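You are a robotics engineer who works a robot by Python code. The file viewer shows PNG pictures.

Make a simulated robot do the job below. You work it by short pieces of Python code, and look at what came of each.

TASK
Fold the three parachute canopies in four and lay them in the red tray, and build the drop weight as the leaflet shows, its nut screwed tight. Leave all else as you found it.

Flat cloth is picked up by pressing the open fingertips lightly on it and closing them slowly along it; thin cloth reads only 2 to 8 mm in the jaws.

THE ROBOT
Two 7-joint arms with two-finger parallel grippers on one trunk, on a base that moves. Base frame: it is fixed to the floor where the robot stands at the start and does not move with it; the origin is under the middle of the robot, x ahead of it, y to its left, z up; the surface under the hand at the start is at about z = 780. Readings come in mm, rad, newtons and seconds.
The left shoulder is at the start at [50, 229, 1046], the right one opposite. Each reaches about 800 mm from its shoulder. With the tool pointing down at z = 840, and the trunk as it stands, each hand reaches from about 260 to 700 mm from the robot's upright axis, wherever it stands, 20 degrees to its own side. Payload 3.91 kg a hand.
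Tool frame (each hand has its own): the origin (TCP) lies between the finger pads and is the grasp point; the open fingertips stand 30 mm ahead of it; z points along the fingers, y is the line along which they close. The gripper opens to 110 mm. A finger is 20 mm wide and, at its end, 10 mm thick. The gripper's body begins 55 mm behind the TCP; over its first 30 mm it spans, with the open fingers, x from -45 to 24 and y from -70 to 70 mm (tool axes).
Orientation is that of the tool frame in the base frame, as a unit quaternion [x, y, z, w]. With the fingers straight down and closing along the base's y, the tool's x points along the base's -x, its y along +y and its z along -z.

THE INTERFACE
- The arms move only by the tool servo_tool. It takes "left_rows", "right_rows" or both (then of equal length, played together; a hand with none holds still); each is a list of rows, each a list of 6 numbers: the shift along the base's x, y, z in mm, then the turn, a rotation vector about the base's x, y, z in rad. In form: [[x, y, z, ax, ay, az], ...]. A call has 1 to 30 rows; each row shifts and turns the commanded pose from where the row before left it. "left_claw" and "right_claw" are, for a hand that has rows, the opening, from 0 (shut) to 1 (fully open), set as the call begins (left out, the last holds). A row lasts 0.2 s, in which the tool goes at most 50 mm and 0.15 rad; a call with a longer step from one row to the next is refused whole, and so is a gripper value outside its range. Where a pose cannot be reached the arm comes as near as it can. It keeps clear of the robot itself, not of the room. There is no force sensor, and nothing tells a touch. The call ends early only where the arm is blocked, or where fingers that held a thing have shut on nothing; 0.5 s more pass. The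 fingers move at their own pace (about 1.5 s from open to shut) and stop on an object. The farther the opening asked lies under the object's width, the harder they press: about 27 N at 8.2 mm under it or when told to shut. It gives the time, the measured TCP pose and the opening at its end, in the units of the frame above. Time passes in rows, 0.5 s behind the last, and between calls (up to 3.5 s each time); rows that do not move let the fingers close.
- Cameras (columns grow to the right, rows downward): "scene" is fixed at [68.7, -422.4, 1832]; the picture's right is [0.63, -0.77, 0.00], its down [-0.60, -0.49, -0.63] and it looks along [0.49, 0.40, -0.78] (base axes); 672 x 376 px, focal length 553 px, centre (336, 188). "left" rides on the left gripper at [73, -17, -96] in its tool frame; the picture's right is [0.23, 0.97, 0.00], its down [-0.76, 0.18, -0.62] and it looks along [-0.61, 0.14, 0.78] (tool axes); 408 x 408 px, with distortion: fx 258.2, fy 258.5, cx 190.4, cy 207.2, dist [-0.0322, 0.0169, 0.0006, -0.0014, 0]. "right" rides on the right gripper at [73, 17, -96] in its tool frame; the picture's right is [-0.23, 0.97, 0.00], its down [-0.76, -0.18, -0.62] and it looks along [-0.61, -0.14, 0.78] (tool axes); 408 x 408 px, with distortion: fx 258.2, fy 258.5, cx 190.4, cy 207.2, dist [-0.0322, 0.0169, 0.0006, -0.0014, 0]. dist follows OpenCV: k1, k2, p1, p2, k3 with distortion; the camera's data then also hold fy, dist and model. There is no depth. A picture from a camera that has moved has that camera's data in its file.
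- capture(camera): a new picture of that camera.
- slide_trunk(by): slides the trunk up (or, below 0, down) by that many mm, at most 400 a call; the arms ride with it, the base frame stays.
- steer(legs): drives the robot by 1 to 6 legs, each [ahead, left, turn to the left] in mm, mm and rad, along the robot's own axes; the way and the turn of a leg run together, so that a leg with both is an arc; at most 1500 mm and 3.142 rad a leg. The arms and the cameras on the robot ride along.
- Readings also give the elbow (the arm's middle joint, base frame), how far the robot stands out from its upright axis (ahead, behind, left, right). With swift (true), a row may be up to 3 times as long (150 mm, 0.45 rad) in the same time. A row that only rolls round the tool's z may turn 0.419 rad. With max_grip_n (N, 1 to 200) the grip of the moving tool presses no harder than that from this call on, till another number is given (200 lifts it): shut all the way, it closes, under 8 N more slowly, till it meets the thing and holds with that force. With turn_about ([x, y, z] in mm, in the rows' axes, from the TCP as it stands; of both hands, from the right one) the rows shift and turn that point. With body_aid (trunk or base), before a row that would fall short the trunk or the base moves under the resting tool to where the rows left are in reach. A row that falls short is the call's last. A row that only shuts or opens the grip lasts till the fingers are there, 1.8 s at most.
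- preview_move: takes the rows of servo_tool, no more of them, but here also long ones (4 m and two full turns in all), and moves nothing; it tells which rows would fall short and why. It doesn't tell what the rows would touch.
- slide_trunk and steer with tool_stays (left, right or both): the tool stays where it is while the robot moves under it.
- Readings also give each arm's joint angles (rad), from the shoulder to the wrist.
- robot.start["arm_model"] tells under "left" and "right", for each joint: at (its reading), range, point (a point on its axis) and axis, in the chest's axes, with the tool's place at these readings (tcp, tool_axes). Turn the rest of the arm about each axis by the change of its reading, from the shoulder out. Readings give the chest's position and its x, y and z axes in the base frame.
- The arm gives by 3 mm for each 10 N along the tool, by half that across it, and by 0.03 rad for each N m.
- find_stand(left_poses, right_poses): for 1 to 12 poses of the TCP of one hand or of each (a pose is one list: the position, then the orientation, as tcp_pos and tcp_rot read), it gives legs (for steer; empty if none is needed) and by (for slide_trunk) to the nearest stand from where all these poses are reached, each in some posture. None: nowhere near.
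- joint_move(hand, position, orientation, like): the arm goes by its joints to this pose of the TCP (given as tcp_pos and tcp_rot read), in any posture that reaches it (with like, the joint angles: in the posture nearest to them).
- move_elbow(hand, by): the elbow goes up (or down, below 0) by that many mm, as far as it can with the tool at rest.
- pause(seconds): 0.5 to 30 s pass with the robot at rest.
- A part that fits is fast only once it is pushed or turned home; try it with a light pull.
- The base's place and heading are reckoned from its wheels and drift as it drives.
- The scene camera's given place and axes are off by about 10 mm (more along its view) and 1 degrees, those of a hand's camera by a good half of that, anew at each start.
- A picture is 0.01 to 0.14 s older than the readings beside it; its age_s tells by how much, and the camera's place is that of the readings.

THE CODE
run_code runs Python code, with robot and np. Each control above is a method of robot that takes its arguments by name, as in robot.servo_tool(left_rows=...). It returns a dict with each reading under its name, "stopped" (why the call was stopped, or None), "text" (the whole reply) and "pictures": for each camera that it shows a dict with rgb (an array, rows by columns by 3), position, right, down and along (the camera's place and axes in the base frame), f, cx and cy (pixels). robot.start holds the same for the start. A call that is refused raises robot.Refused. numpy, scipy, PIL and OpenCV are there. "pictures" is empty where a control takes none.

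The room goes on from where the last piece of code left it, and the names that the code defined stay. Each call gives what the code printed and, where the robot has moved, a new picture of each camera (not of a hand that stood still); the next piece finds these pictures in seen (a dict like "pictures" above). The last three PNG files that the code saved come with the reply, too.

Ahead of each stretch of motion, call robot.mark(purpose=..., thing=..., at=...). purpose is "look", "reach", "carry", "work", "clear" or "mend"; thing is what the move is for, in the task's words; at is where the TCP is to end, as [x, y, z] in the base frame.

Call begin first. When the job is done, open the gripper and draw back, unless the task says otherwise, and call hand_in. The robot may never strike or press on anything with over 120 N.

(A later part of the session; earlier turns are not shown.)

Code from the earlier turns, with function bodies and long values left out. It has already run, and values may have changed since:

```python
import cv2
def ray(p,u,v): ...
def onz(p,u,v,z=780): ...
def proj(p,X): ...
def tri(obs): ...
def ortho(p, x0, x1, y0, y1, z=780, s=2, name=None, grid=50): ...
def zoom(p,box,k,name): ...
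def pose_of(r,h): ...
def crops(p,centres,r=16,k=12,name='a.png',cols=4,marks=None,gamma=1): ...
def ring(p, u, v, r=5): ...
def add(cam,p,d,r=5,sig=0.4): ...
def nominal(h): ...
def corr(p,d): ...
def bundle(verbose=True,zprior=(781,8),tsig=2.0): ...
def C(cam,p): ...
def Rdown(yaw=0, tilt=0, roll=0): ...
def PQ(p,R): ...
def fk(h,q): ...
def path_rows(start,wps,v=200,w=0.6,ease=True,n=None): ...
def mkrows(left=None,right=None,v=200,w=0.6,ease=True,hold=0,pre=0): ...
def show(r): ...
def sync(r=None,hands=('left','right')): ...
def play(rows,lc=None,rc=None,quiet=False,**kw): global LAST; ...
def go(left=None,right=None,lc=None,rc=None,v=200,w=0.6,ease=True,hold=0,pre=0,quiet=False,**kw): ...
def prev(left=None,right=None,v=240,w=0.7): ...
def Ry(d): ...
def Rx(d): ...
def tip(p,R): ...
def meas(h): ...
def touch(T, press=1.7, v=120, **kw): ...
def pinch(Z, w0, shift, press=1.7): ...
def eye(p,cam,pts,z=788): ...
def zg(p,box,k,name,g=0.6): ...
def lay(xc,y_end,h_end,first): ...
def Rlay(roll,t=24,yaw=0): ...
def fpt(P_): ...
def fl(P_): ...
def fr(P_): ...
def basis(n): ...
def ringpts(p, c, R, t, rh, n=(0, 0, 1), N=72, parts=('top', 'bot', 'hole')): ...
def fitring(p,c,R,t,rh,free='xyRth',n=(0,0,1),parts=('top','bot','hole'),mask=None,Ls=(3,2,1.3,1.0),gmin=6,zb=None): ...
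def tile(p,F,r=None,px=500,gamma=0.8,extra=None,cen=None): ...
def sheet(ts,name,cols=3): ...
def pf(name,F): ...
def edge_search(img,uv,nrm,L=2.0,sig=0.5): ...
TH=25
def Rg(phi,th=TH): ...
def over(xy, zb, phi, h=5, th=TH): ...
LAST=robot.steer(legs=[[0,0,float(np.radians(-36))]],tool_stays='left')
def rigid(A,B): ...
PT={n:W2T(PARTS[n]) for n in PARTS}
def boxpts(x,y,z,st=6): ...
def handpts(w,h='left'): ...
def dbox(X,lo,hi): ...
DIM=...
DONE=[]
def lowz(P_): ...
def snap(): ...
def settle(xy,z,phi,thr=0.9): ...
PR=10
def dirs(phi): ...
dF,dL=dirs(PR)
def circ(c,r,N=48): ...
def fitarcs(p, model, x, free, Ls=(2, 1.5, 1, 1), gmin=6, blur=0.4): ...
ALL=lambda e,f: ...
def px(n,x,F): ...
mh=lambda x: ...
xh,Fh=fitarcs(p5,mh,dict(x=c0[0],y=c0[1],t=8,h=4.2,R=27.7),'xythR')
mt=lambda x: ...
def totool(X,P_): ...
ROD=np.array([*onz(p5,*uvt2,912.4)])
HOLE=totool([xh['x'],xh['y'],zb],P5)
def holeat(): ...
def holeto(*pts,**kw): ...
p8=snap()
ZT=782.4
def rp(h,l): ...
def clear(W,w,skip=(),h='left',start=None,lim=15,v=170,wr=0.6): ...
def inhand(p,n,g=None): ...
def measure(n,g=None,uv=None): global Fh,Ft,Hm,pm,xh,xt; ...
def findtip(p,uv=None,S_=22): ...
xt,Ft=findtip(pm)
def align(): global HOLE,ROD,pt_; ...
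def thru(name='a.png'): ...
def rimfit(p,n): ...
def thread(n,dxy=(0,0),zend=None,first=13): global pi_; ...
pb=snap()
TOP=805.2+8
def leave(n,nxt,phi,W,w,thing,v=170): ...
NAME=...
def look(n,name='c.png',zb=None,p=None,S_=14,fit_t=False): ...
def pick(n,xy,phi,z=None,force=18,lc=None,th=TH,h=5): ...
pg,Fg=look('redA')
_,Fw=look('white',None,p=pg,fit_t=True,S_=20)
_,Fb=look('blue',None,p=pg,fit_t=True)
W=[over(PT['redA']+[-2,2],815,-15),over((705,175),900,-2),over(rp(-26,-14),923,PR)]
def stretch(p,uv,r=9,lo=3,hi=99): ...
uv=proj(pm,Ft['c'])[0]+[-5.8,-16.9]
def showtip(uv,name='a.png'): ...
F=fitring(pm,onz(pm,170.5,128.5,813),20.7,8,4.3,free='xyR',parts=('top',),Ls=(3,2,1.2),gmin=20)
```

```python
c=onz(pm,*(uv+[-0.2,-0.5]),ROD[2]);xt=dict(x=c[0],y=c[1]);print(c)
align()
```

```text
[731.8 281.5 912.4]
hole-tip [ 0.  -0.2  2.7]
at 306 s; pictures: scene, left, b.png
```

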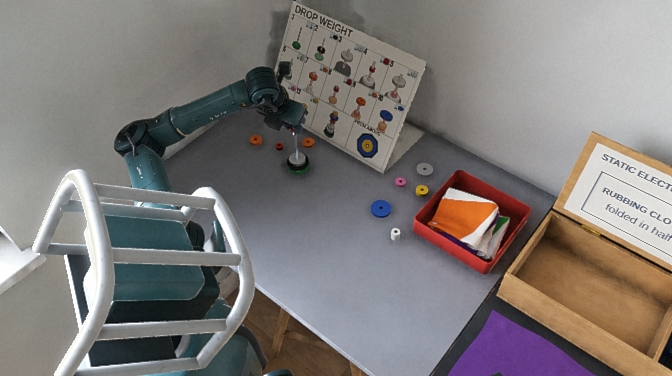

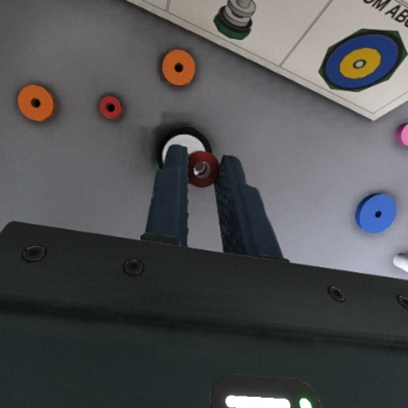

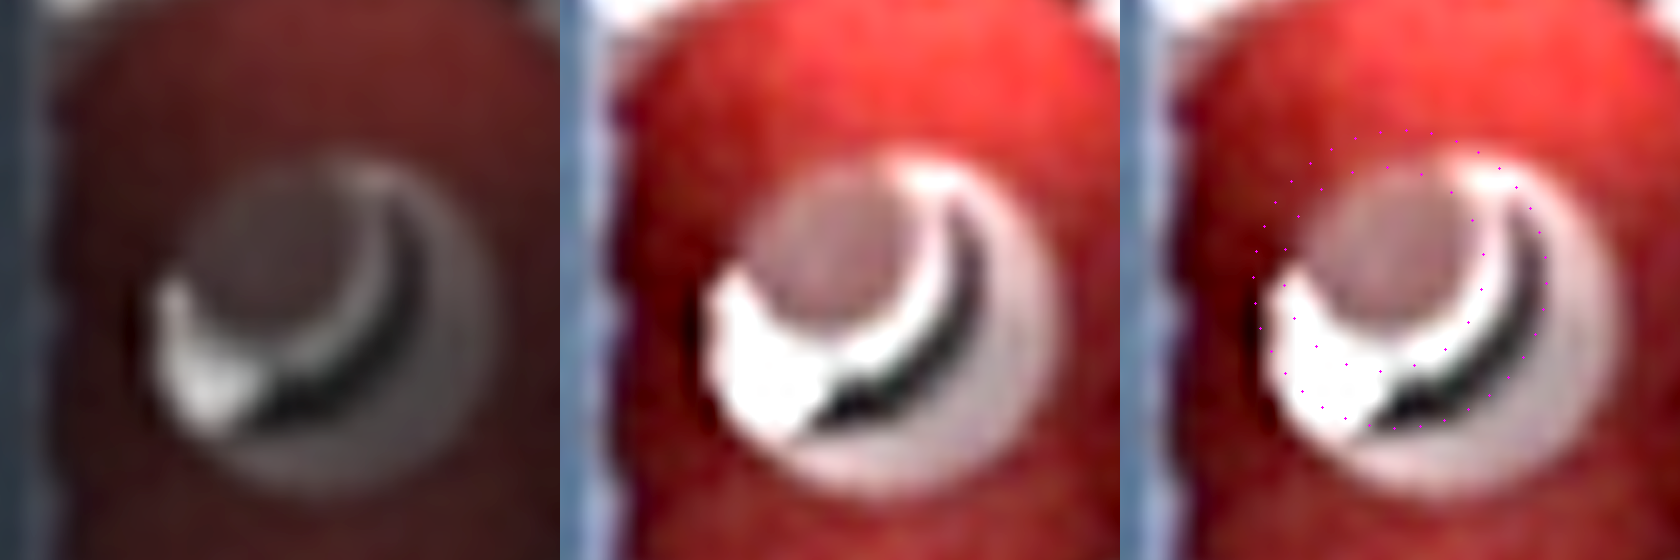

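```python
def pixshift(du,dv):
    u=proj(pt_,ROD)[0];return (onz(pt_,u[0]+du,u[1]+dv,ROD[2])-ROD)[:2]
d=pixshift(-0.05,-1.45);print(d)
TOP=812.6
thread('redA',dxy=d+(ROD-holeat())[:2],zend=TOP+0.8)
```

```text
[0.8 0.3]
err z -0.02 shift in fingers [-0.   0.1] w 18.9 18.9
t=308.7 
 L tcp [723.8 279.6 844.9] err [0.1 0.2 0. ] rot 0.006 w 18.9 elbow [406. 446. 993.] q [2.1, 1.92, -2.05, 2.0, -2.06, 1.39, 0.91]
 R tcp [ 352.7 -398.6  989.4] err [-0.2  0.3 -0.2] rot 0.000 w 85.2 elbow [  50. -528. 1073.] q [1.68, 0.99, -1.26, 2.06, -1.43, 1.66, 0.4] 
 base [124.7, -2.3, -0.599] out [480.0, 300.0, 620.0, 540.0] chest z 1045.8
hole [733.1 281.3 813.5]
at 309 s; pictures: scene, left, b.png
```

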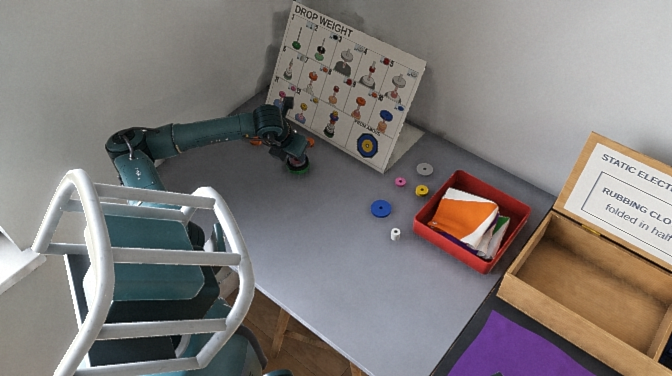

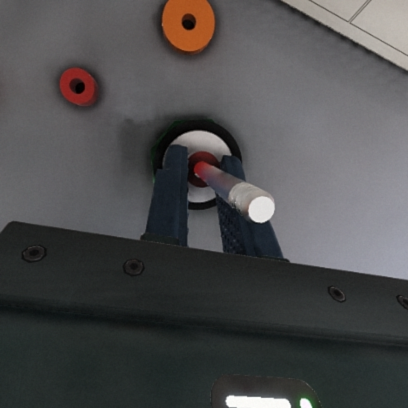

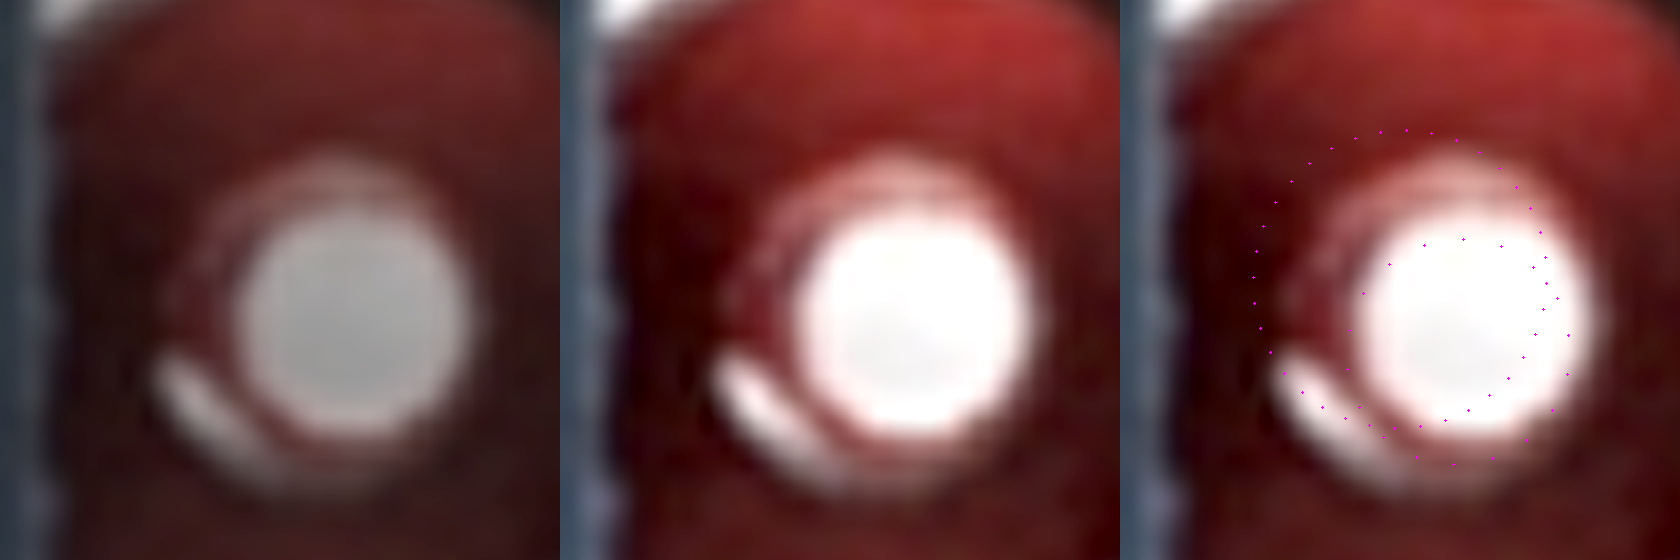

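```python
ROD[:2]=holeat()[:2];TOP=812.6+11
PT['white']=Fw['c'][:2];PT['blue']=Fb['c'][:2];DIM['white']=(19.6,22)
for n in ('greyA','pink','nut'): PT[n]=PT[n]+[2,-4.5]
OFF=np.array([-4,8,0.])
W=[over(rp(-16,0),TOP+26,PR),over(rp(-48,0),TOP+55,PR),over(rp(-52,-50),TOP+60,12),over((765,70),870,20),over((850,15),845,24),over(PT['greyA'],822,24)]
r=prev(W,v=170,w=0.6);assert 'every row' in r['text']
clear([over(PT['greyA'],782,24)],56,skip=['greyA'],start=W[-1],lim=25)
leave('redA','greyA',24,W,56,'')
pg,Fg=look('greyA',fit_t=False)
```

```text
every row is in reach
clearance {'leaflet/body': 16.8, 'tray/body': 16.2, 'leaflet/cam': 15.5}
clearance {'rod/body': 8.8}
open 55.8
t=313.5 
 L tcp [920.7  17.7 853.7] err [-0.8  0.   0.3] rot 0.004 w 55.8 elbow [ 607.  162. 1067.] q [1.68, 0.66, -1.95, 0.8, -1.7, 1.24, 1.22]
 R tcp [ 352.7 -398.6  989.5] err [-0.2  0.3 -0.1] rot 0.000 w 85.2 elbow [  50. -527. 1073.] q [1.69, 0.99, -1.26, 2.06, -1.42, 1.66, 0.4] 
 base [124.6, -2.3, -0.599] out [690.0, 300.0, 510.0, 540.0] chest z 1045.5
greyA c [926.54, 17.62, 789.4] D 42.27 t 7.00 hole 8.55 rms 0.06 {'top': 55, 'hole': 36}
  shift [-2.8 -3.5]
at 314 s; pictures: scene, left, c.png
```

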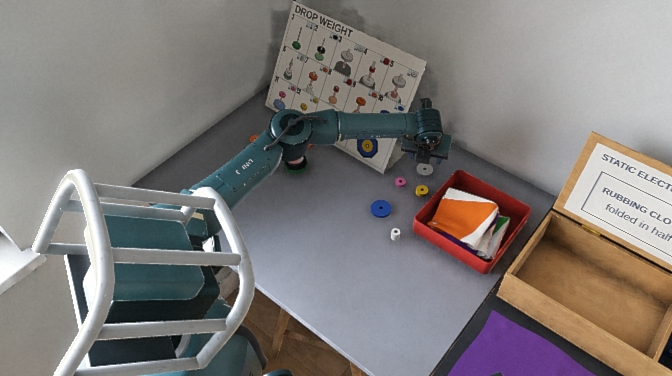

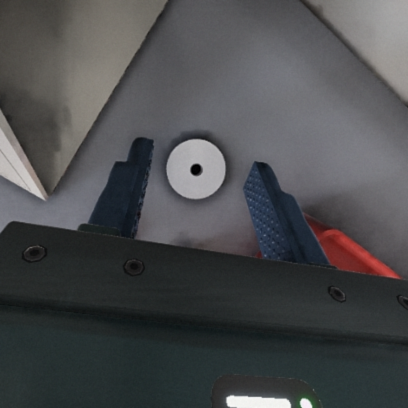

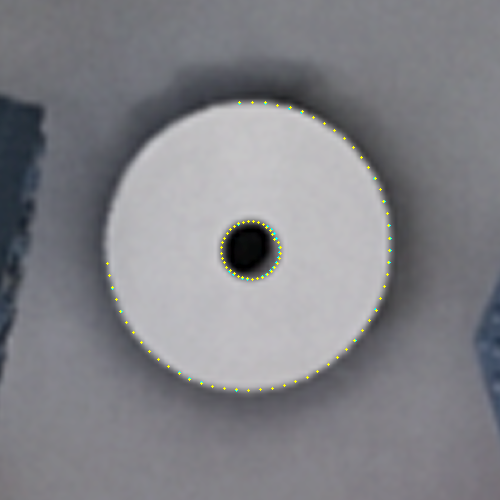

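```python
PT['greyA']=Fg['c'][:2]
pick('greyA',PT['greyA'],24,z=782.0)
W=[over(PT['greyA']+[-6,-2],815,24),over((850,12),850,24),over((765,75),895,18),over((712,200),921,12),over(rp(-34,-14),923,PR)]
assert clear(W,41)>8
robot.mark(purpose='carry',thing='grey washer onto the rod',at=over(ROD[:2],TOP,PR)[0].round().tolist())
go(W,v=190,hold=1)
measure('greyA')
```

```text
low corner 784.7 err 2.7
width 40.6
clearance {}
t=318.8 
 L tcp [693.1 260.  954.3] err [-0.4 -0.1 -0.1] rot 0.006 w 40.6 elbow [426. 438. 994.] q [2.3, 1.87, -1.86, 2.1, -1.92, 1.78, 0.92]
 R tcp [ 352.5 -398.8  989.6] err [-0.4  0.1  0. ] rot 0.000 w 85.2 elbow [  50. -528. 1074.] q [1.68, 0.99, -1.26, 2.07, -1.43, 1.66, 0.4] 
 base [124.7, -2.3, -0.599] out [480.0, 300.0, 590.0, 540.0] chest z 1046.9
greyA {'x': 702.37, 'y': 261.65, 'h': 4.43, 'R': 20.78} rms 0.06
in hand h,lat [ 6.  -0.1]
tip {'x': 725.85, 'y': 278.77, 'r': 4.0} rms 0.17
  vs last [-7.2 -2.5] flat centre guess [726.5 278.2 912.4]
at 319 s; pictures: scene, left, a.png
```

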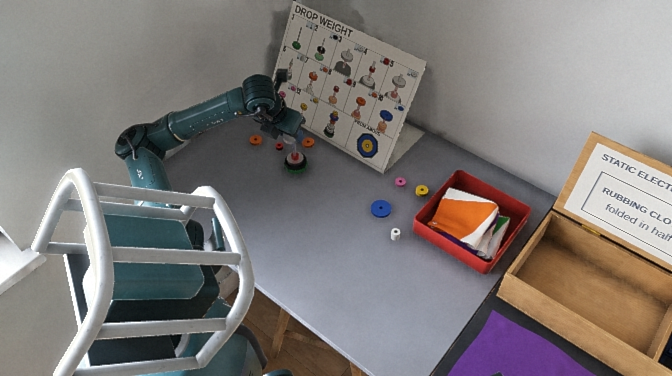

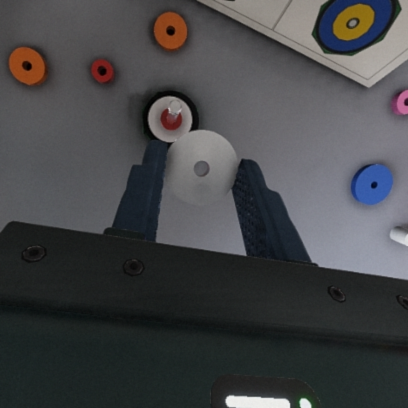

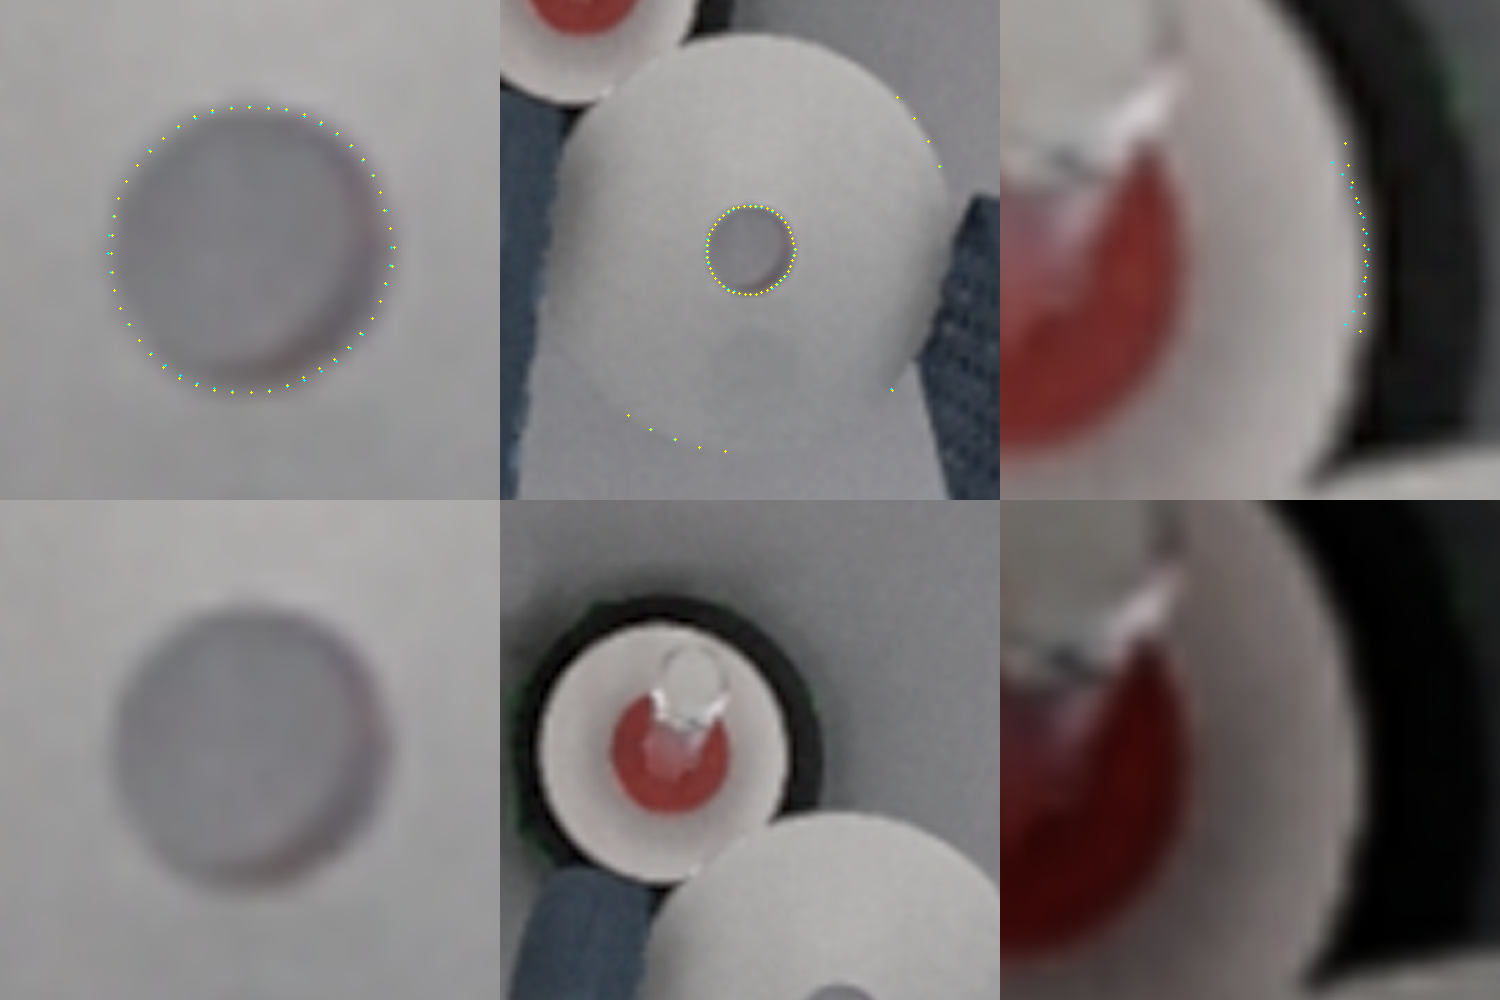

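```python
def stackfit(p,R,z,g=None,gmin=15,sel=ALL):
    g=ROD[:2]+[-0.6,1.5] if g is None else g
    m=lambda x:[(np.array([x['x'],x['y'],z]),x['R'],sel)];best=None
    for dx in(-4,0,4):
        for dy in(-4,0,4):
            x,F=fitarcs(p,m,dict(x=g[0]+dx,y=g[1]+dy,R=R),'xy',Ls=(3,1.5),gmin=gmin)
            sc=(F['E'][0][0]&(np.linalg.norm(F['E'][0][1]-proj(p,F['G'][0][0]),axis=1)<0.5)).sum()
            if best is None or sc>best[0]: best=(sc,x)
    x,F=fitarcs(p,m,best[1],'xyR',Ls=(1.2,1),gmin=gmin);px('stack(%d pts)'%best[0],x,F);return np.array([x['x'],x['y']])
cw=stackfit(pm,21.05,813)
uv=proj(pm,[*(cw+[0.6,-1.5]),ROD[2]])[0];c=showtip(uv)
```

```text
stack(42 pts) {'x': 729.12, 'y': 288.63, 'R': 21.0} rms 0.06
tip [729.7 287.1 912.4] vs last [-3.4  5.9  0. ]
at 319 s; pictures: a.png
```

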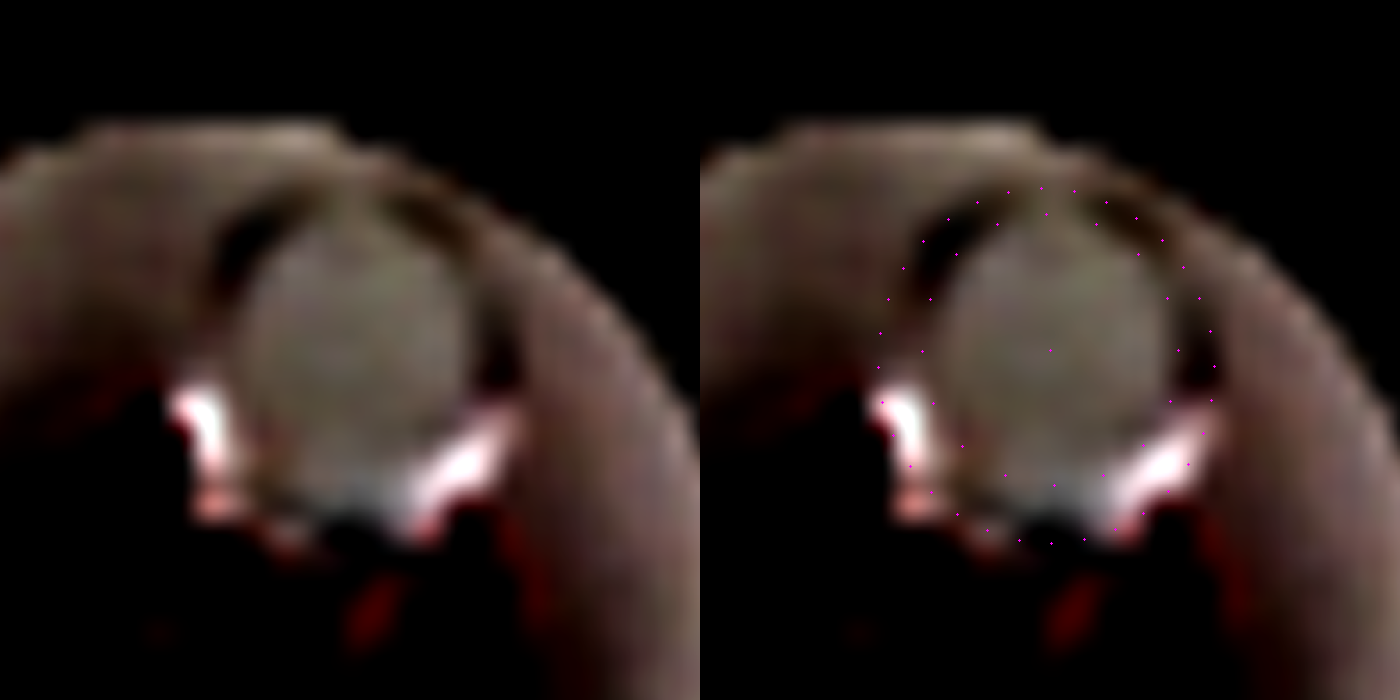

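```python
for nm,p,uvs in [('bottom black',p8,dict(orA=(173,9),redB=(47,82))),('bottom grey',pb,dict(orA=(183,15),redB=(66,83)))]:
    for n,u in uvs.items():
        d,t=DIM[n];F=fitring(p,onz(p,*u,782.4+t),d/2,t,4.25,free='xyzh',parts=('top','hole'),Ls=(3,2,1.2,1),gmin=3)
        F2=fitring(p,onz(p,*u,782.4+t),d/2,t,4.25,free='xyRh',parts=('top','hole'),Ls=(3,2,1.2,1),gmin=3)
        print(nm,n,'fixed size',(F['c']-[*PT[n],782.4+t]).round(1),'fixed z',(F2['c'][:2]-PT[n]).round(1),'D',round(2*F2['R'],1))
```

```text
bottom black orA fixed size [ 2.4 -0.7 -3.5] fixed z [ 0.9 -1.2] D 31.3
bottom black redB fixed size [ 1.4 -2.5  2.2] fixed z [ 1.5 -1.5] D 19.8
bottom grey orA fixed size [ 2.1 -0.8 -3.2] fixed z [ 0.7 -1.1] D 31.4
bottom grey redB fixed size [ 1.1 -2.4  2.4] fixed z [ 1.3 -1.4] D 19.8
at 319 s; pictures: none, as the robot has not moved
```

```python
def align(c,bias=0.7):
    global ROD,HOLE,pt_
    ROD=np.array([*(np.array(c[:2])+bias*dF),ROD[2]]);HOLE=Hm
    holeto((*ROD[:2],ROD[2]+3.2),v=90,hold=1,quiet=True);print('hole-tip',(holeat()-ROD).round(2));pt_=thru('b.png')
align(c)
```

```text
hole-tip [0.  0.5 3.5]
at 320 s; pictures: scene, left, b.png
```

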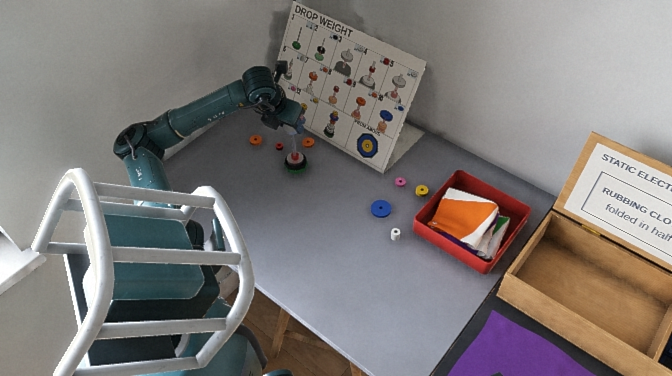

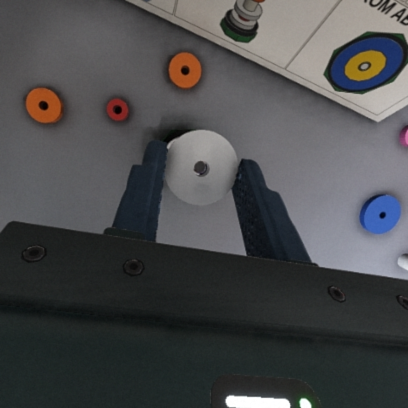

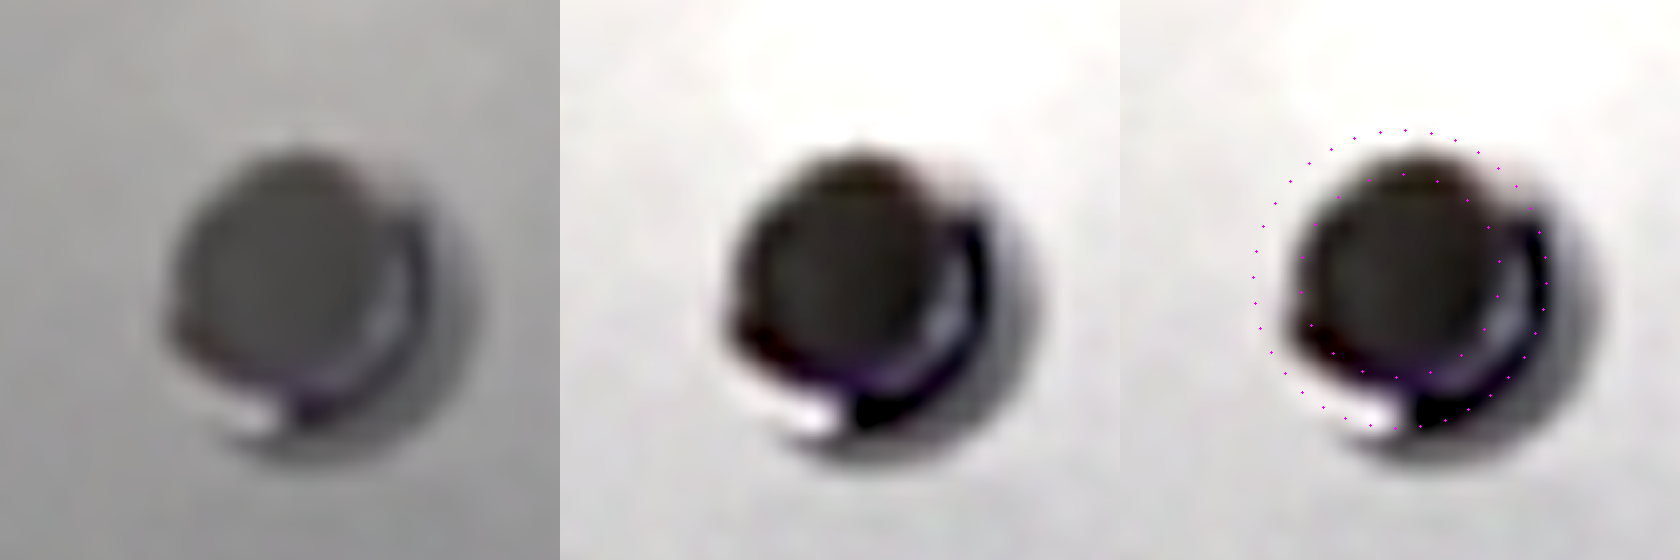

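```python
thread('greyA',dxy=pixshift(-0.4,-0.4)+(ROD-holeat())[:2],zend=TOP+0.6)
pb0=snap();ROD[:2]=holeat()[:2]
robot.mark(purpose='clear',thing='grey washer',at=over(rp(-48,0),TOP+60,PR)[0].round().tolist())
r=play({'left':[[0.]*6]},lc=54,quiet=True);print('open',r['left_gripper_width'])
pb1=snap()
sheet([tile(p,None,r=70,cen=(210,175),px=700) for p in (pb0,pb1)],'c.png',2)
```

```text
err z -0.16 shift in fingers [-0.1 -0.1] w 40.6 40.6
t=322.9 
 L tcp [720.8 286.2 855.6] err [-0.9  0.7  0. ] rot 0.005 w 40.5 elbow [400. 445. 980.] q [2.19, 1.96, -2.07, 2.0, -2.07, 1.45, 0.86]
 R tcp [ 352.6 -398.8  989.4] err [-0.3  0.1 -0.2] rot 0.000 w 85.2 elbow [  50. -527. 1073.] q [1.69, 0.99, -1.26, 2.06, -1.42, 1.66, 0.4] 
 base [124.7, -2.3, -0.599] out [480.0, 300.0, 620.0, 540.0] chest z 1045.7
hole [730.4 287.8 824.3]
open 54.6
at 324 s; pictures: scene, left, b.png, c.png
```

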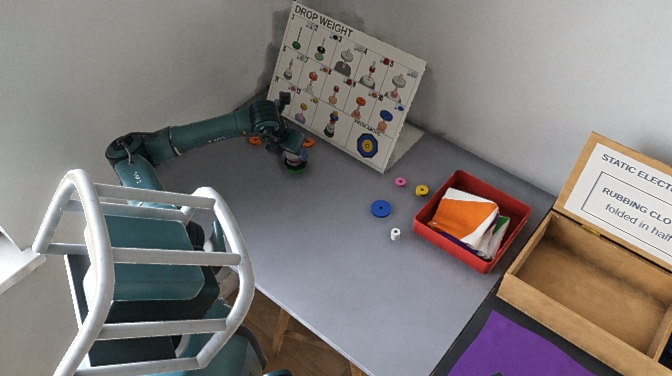

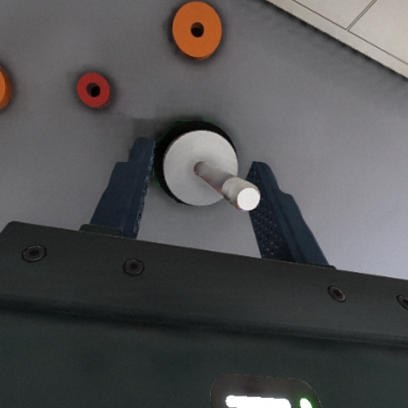

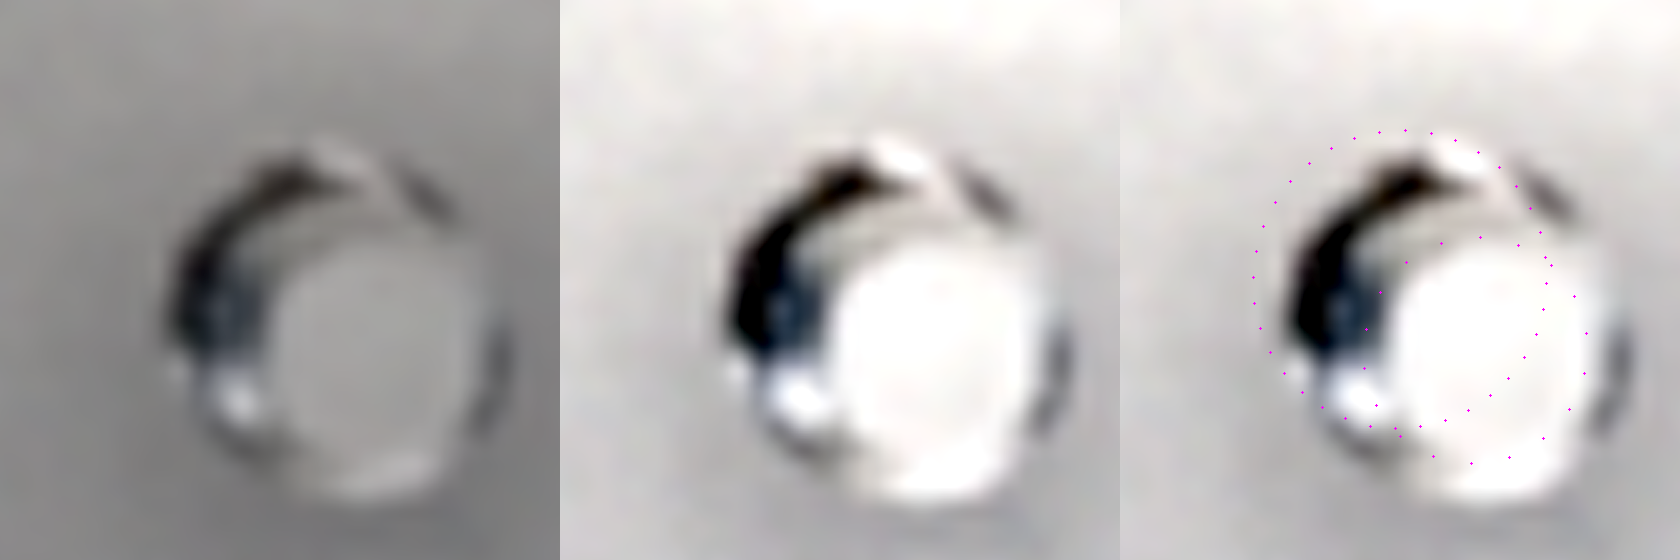

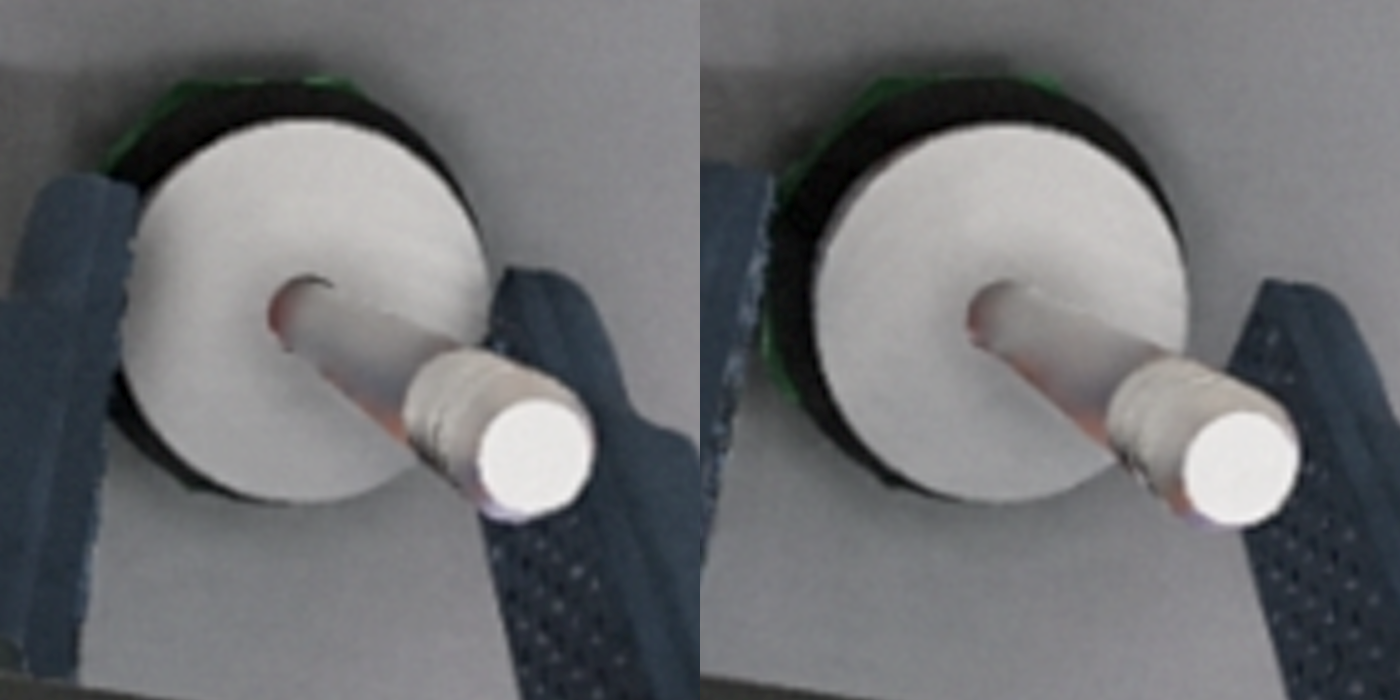

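```python
TOP=822.6+7.5
W=[over(rp(-16,0),TOP+26,PR),over(rp(-45,-4),TOP+62,PR)]
go(W,v=90,lc=70)
pq=snap();cw2=stackfit(pq,21.05,TOP);print('washer now',cw2,'before',cw,'let go at',ROD)
zg(pq,(100,30,300,230),4,'a.png',0.8)
```

```text
t=325.2 
 L tcp [678.  275.  923.5] err [-0.3  0.4 -0. ] rot 0.006 w 69.5 elbow [395. 446. 974.] q [2.24, 1.99, -1.86, 2.17, -1.97, 1.73, 0.88]
 R tcp [ 352.6 -398.8  989.4] err [-0.3  0.1 -0.2] rot 0.000 w 85.2 elbow [  50. -527. 1073.] q [1.69, 0.99, -1.26, 2.06, -1.42, 1.66, 0.4] 
 base [124.7, -2.3, -0.599] out [480.0, 300.0, 590.0, 540.0] chest z 1045.4
stack(44 pts) {'x': 728.92, 'y': 288.25, 'R': 21.06} rms 0.07
washer now [728.9 288.3] before [729.1 288.6] let go at [730.4 287.8 912.4]
at 325 s; pictures: scene, left, a.png
```

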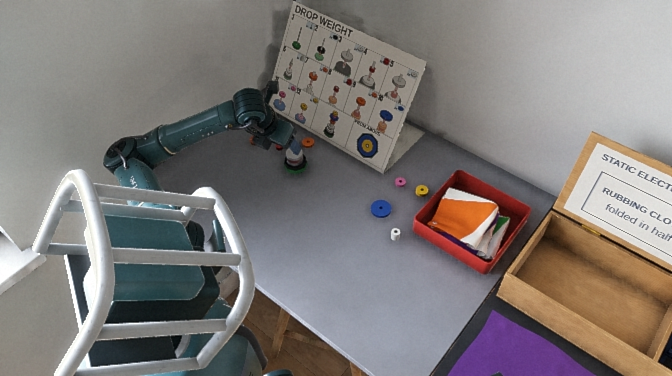

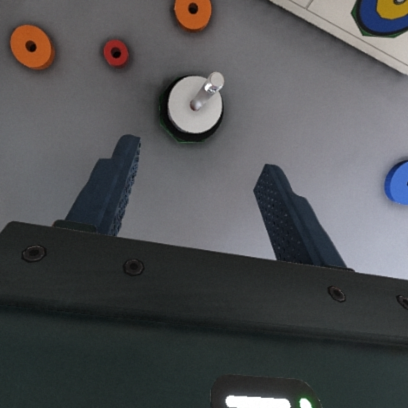

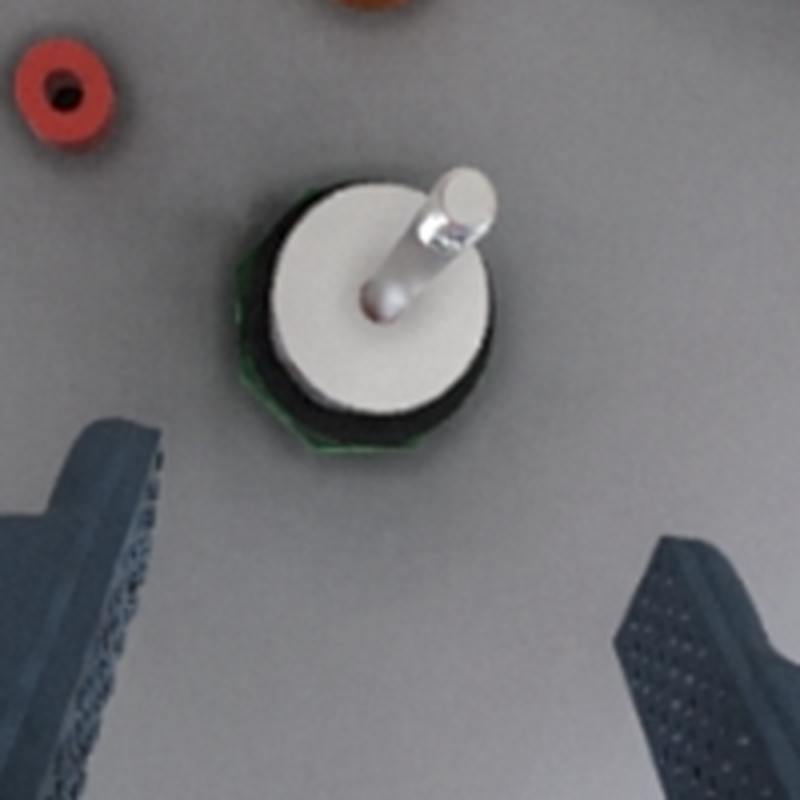

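```python
ROD[:2]=cw2+[0.6,-1.5]
W=[over(rp(-52,-60),TOP+60,8),over((700,40),860,2),over(PT['white'],832,0)]
assert clear(W,50,v=200)>8
clear([over(PT['white'],782,0)],36,skip=['white'],start=W[-1],lim=25)
robot.mark(purpose='reach',thing='white spacer',at=over(PT['white'],ZT,0)[0].round().tolist())
go(W,v=200,hold=1,lc=36)
pg,Fg=look('white')
```

```text
clearance {}
clearance {'tray/fing': 17.9}
t=327.6 
 L tcp [705.9 -39.9 863.5] err [-0.5  0.2  0.1] rot 0.008 w 36.4 elbow [ 587.  248. 1112.] q [1.96, 0.92, -2.09, 1.91, -1.86, 1.3, 1.62]
 R tcp [ 352.6 -398.7  989.5] err [-0.3  0.2 -0.1] rot 0.000 w 85.2 elbow [  50. -527. 1073.] q [1.69, 0.99, -1.26, 2.06, -1.42, 1.66, 0.4] 
 base [124.7, -2.3, -0.599] out [530.0, 300.0, 540.0, 540.0] chest z 1044.9
white c [714.23, -44.06, 804.4] D 19.91 t 22.00 hole 8.41 rms 0.06 {'top': 58, 'hole': 36}
  shift [-0.8 -3.9]
at 328 s; pictures: scene, left, c.png
```

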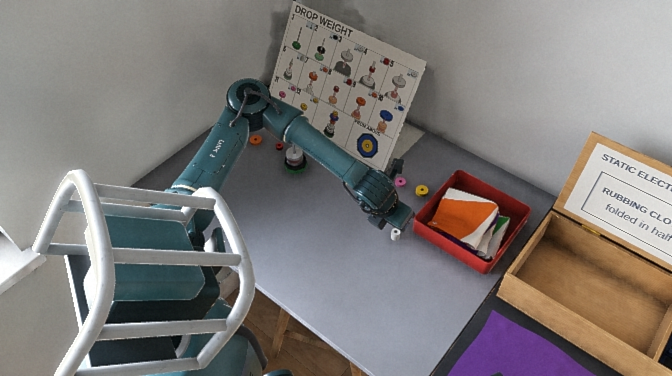

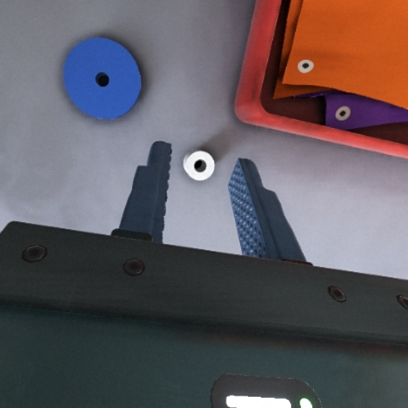

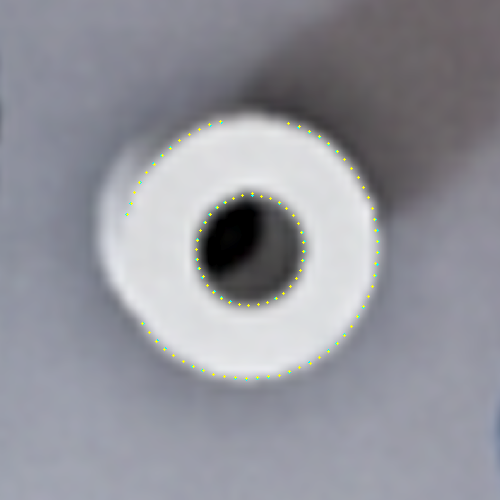

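```python
def measure(n,R=21.05,z=None,g=None,sel=ALL):
    global pm,Hm,xh,Fh,cw,ctip
    pm=snap();Hm,xh,Fh=inhand(pm,n,g);cw=stackfit(pm,R,z,sel=sel);c=np.array([*(cw+np.array([0.6,-1.5])*(ROD[2]-z)/99),ROD[2]]);uv=proj(pm,c)[0]
    ex=np.vstack([circ(c,3.0,16)[0],circ(c-[0,0,3],4.0,32)[0],c]);q=stretch(pm,uv,7,8,99);ctip=c;print('tip',c.round(2),'vs last',(c-ROD).round(2))
    sheet([tile(pm,Fh,r=14,gamma=0.7),tile(pm,Fh,r=max(30,DIM[n][0]*1.1),gamma=0.7),tile(pm,None,r=45,cen=uv,gamma=0.7,extra=circ([*cw,z],R)[0]),tile(pm,None,r=14,cen=uv,gamma=1),tile(q,None,r=14,cen=uv,gamma=1.2),tile(q,None,r=14,cen=uv,gamma=1.2,extra=ex)],'a.png')
PT['white']=Fg['c'][:2]
_,Fb=look('blue',None,p=pg);PT['blue']=Fb['c'][:2]
pick('white',PT['white'],0,z=781.3)
W=[over(PT['white']+[-3,3],812,0),over((700,120),895,5),over((702,215),921,9),over(rp(-30,-14),923,PR)]
assert clear(W,20,v=200)>8
robot.mark(purpose='carry',thing='white spacer onto the rod',at=over(ROD[:2],TOP,PR)[0].round().tolist())
go(W,v=200,hold=1)
measure('white',z=TOP)
```

```text
blue c [756.9, 30.35, 790.4] D 49.96 t 8.00 hole 8.74 rms 0.07 {'top': 54, 'hole': 36}
  shift [ 0.  -1.6]
low corner 783.58 err 2.28
width 18.9
clearance {}
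t=333.0 
 L tcp [692.8 267.4 954. ] err [-1.1  1.1 -0.4] rot 0.002 w 18.9 elbow [423. 438. 986.] q [2.34, 1.89, -1.87, 2.09, -1.93, 1.8, 0.88]
 R tcp [ 352.5 -398.7  989.6] err [-0.4  0.2  0. ] rot 0.000 w 85.2 elbow [  50. -527. 1073.] q [1.69, 0.99, -1.26, 2.06, -1.42, 1.66, 0.4] 
 base [124.7, -2.3, -0.599] out [480.0, 300.0, 590.0, 540.0] chest z 1044.9
white {'x': 702.75, 'y': 269.15, 'h': 4.38, 'R': 9.83} rms 0.06
in hand h,lat [ 6.5 -0. ]
stack(44 pts) {'x': 728.76, 'y': 288.49, 'R': 21.19} rms 0.05
tip [729.3 287.2 912.4] vs last [-0.3  0.5  0. ]
at 333 s; pictures: scene, left, a.png
```

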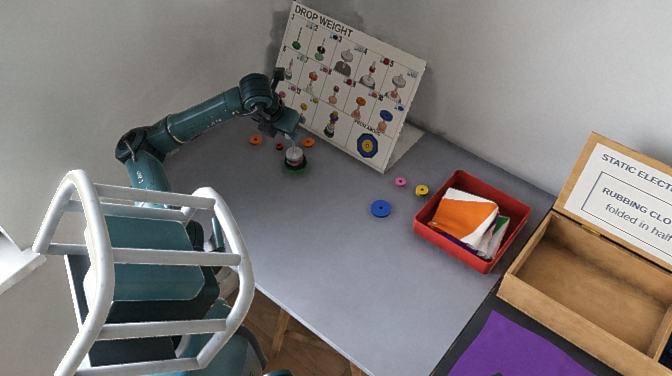

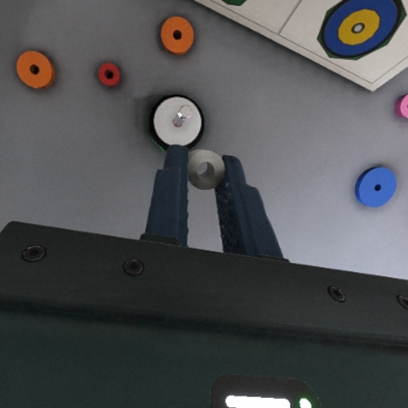

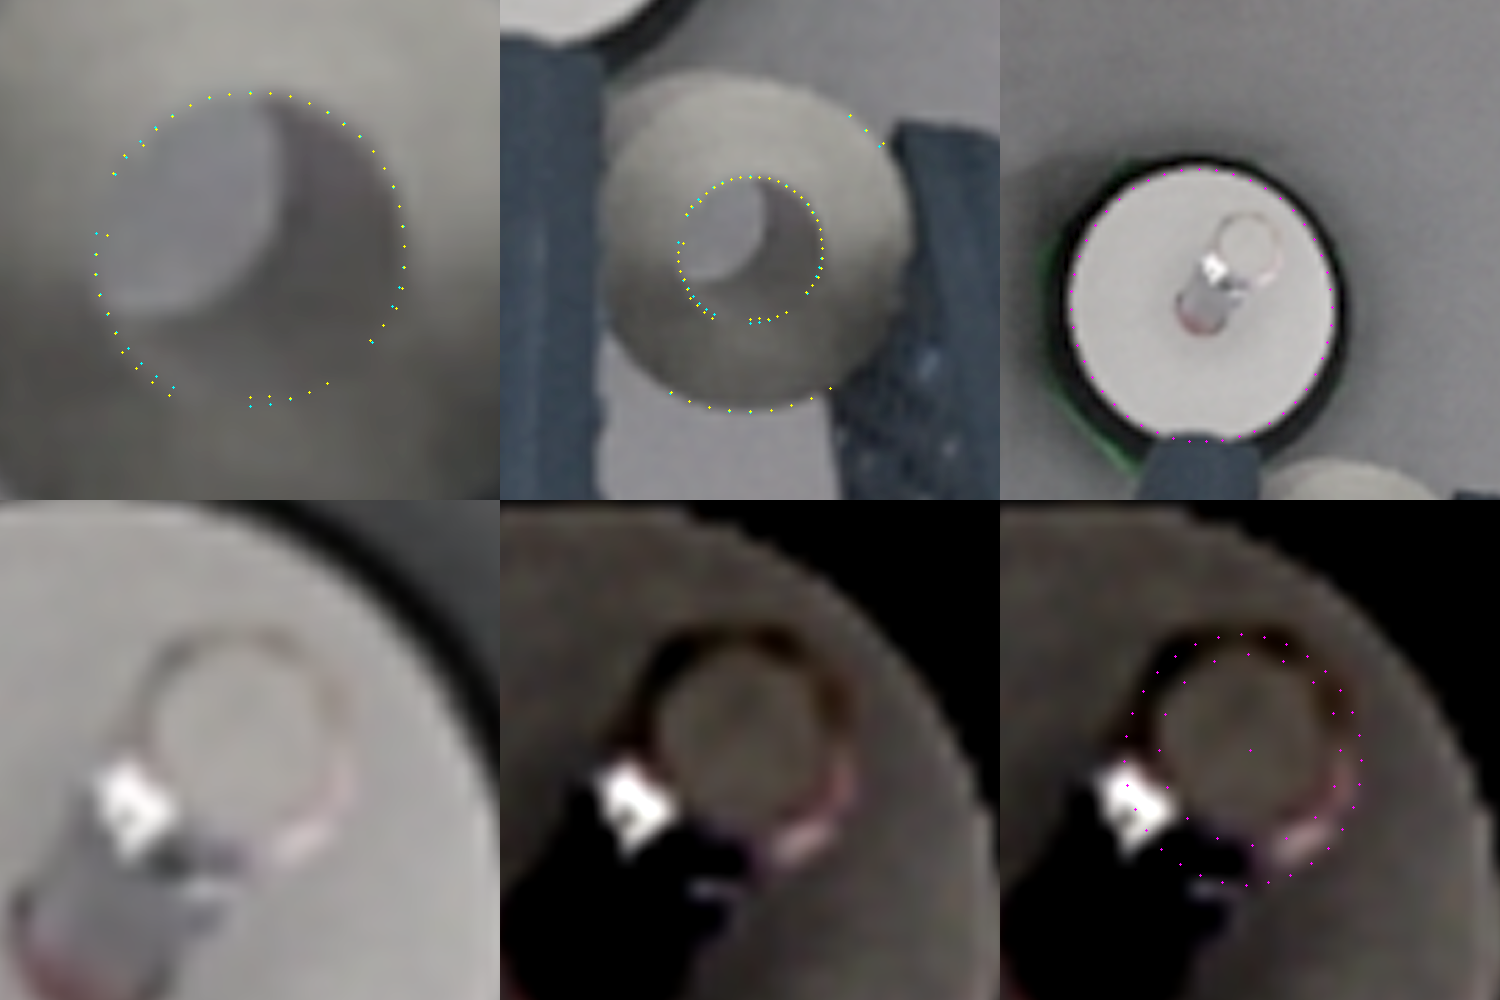

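```python
Pm=pose_of(LAST,'left');zb=lowz(Pm)
x,F=fitarcs(pm,lambda x:[(np.array([x['x'],x['y'],zb]),4.35,lambda e,f:f<-0.6)],dict(x=xh['x'],y=xh['y']),'xy',Ls=(1.5,1,1));px('lower mouth',x,F);print(F['E'][0][0].sum())
d=np.array([x['x']-xh['x'],x['y']-xh['y']]);print(d)
if np.abs(d).max()<1.0: Hm=totool([xh['x']+0.6*d[0],xh['y']+0.6*d[1],zb],Pm)
c=onz(pm,*(proj(pm,ctip)[0]+[-0.4,-0.55]),ROD[2])
align(c)
```

```text
lower mouth {'x': 702.66, 'y': 269.17} rms 0.03
14
[-0.1  0. ]
hole-tip [ 0.7 -0.1  3.7]
at 334 s; pictures: scene, left, b.png
```

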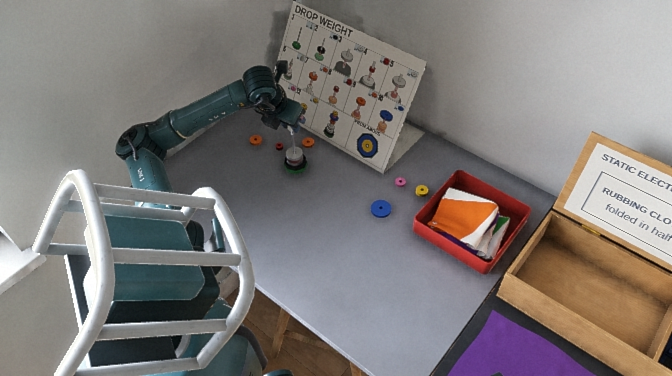

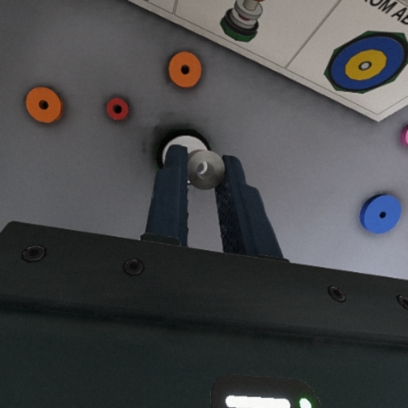

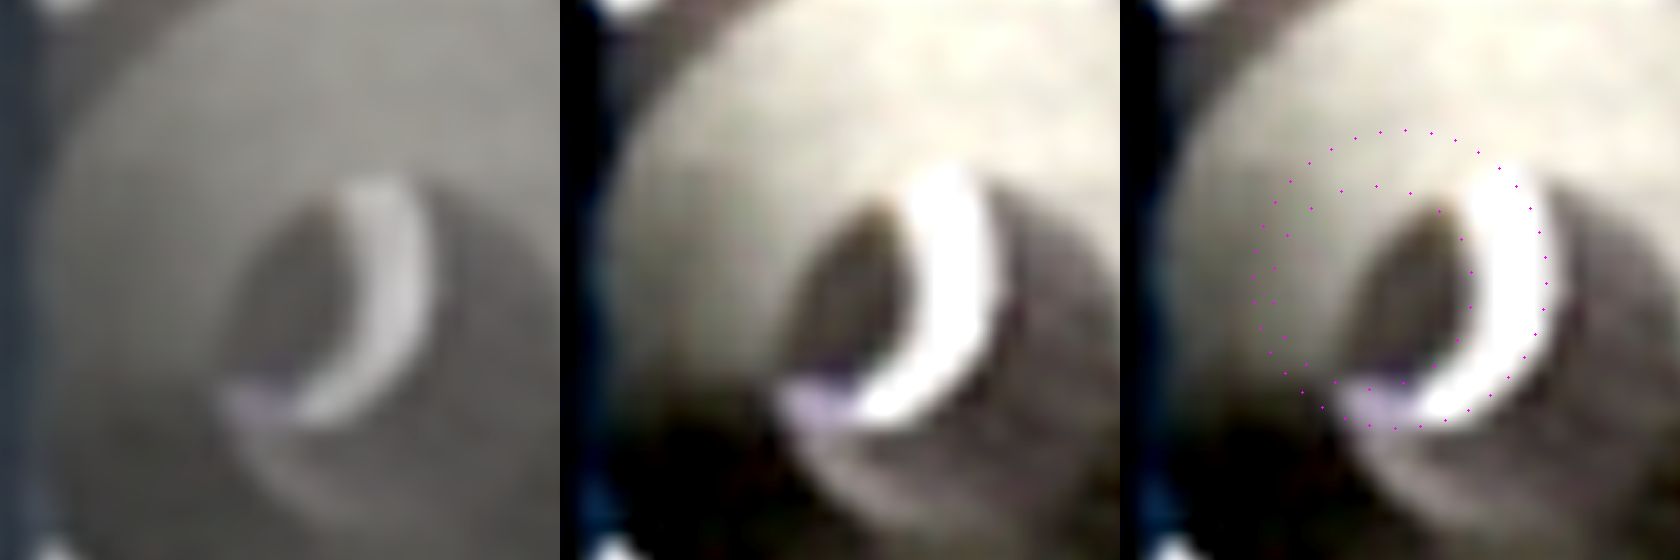

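```python
thread('white',dxy=(ROD-holeat())[:2]*0.85,zend=TOP+0.9)
print('orA',PT['orA'],'redB',PT['redB'],'orB',PT['orB'])
```

```text
err z -0.21 shift in fingers [-0.3 -0.1] w 18.9 18.9
t=336.9 
 L tcp [719.9 285.5 863.4] err [-0.9  0.6  0.8] rot 0.003 w 18.9 elbow [402. 443. 973.] q [2.26, 1.96, -2.09, 2.01, -2.07, 1.5, 0.84]
 R tcp [ 352.4 -398.8  989.4] err [-0.5  0.1 -0.2] rot 0.000 w 85.2 elbow [  50. -527. 1073.] q [1.69, 0.99, -1.26, 2.06, -1.42, 1.66, 0.4] 
 base [124.7, -2.3, -0.599] out [480.0, 300.0, 620.0, 540.0] chest z 1045.4
hole [729.8 287.3 832. ]
orA [808.7 317.3] redB [748.9 365.7] orB [726.4 432.6]
at 337 s; pictures: scene, left, b.png
```

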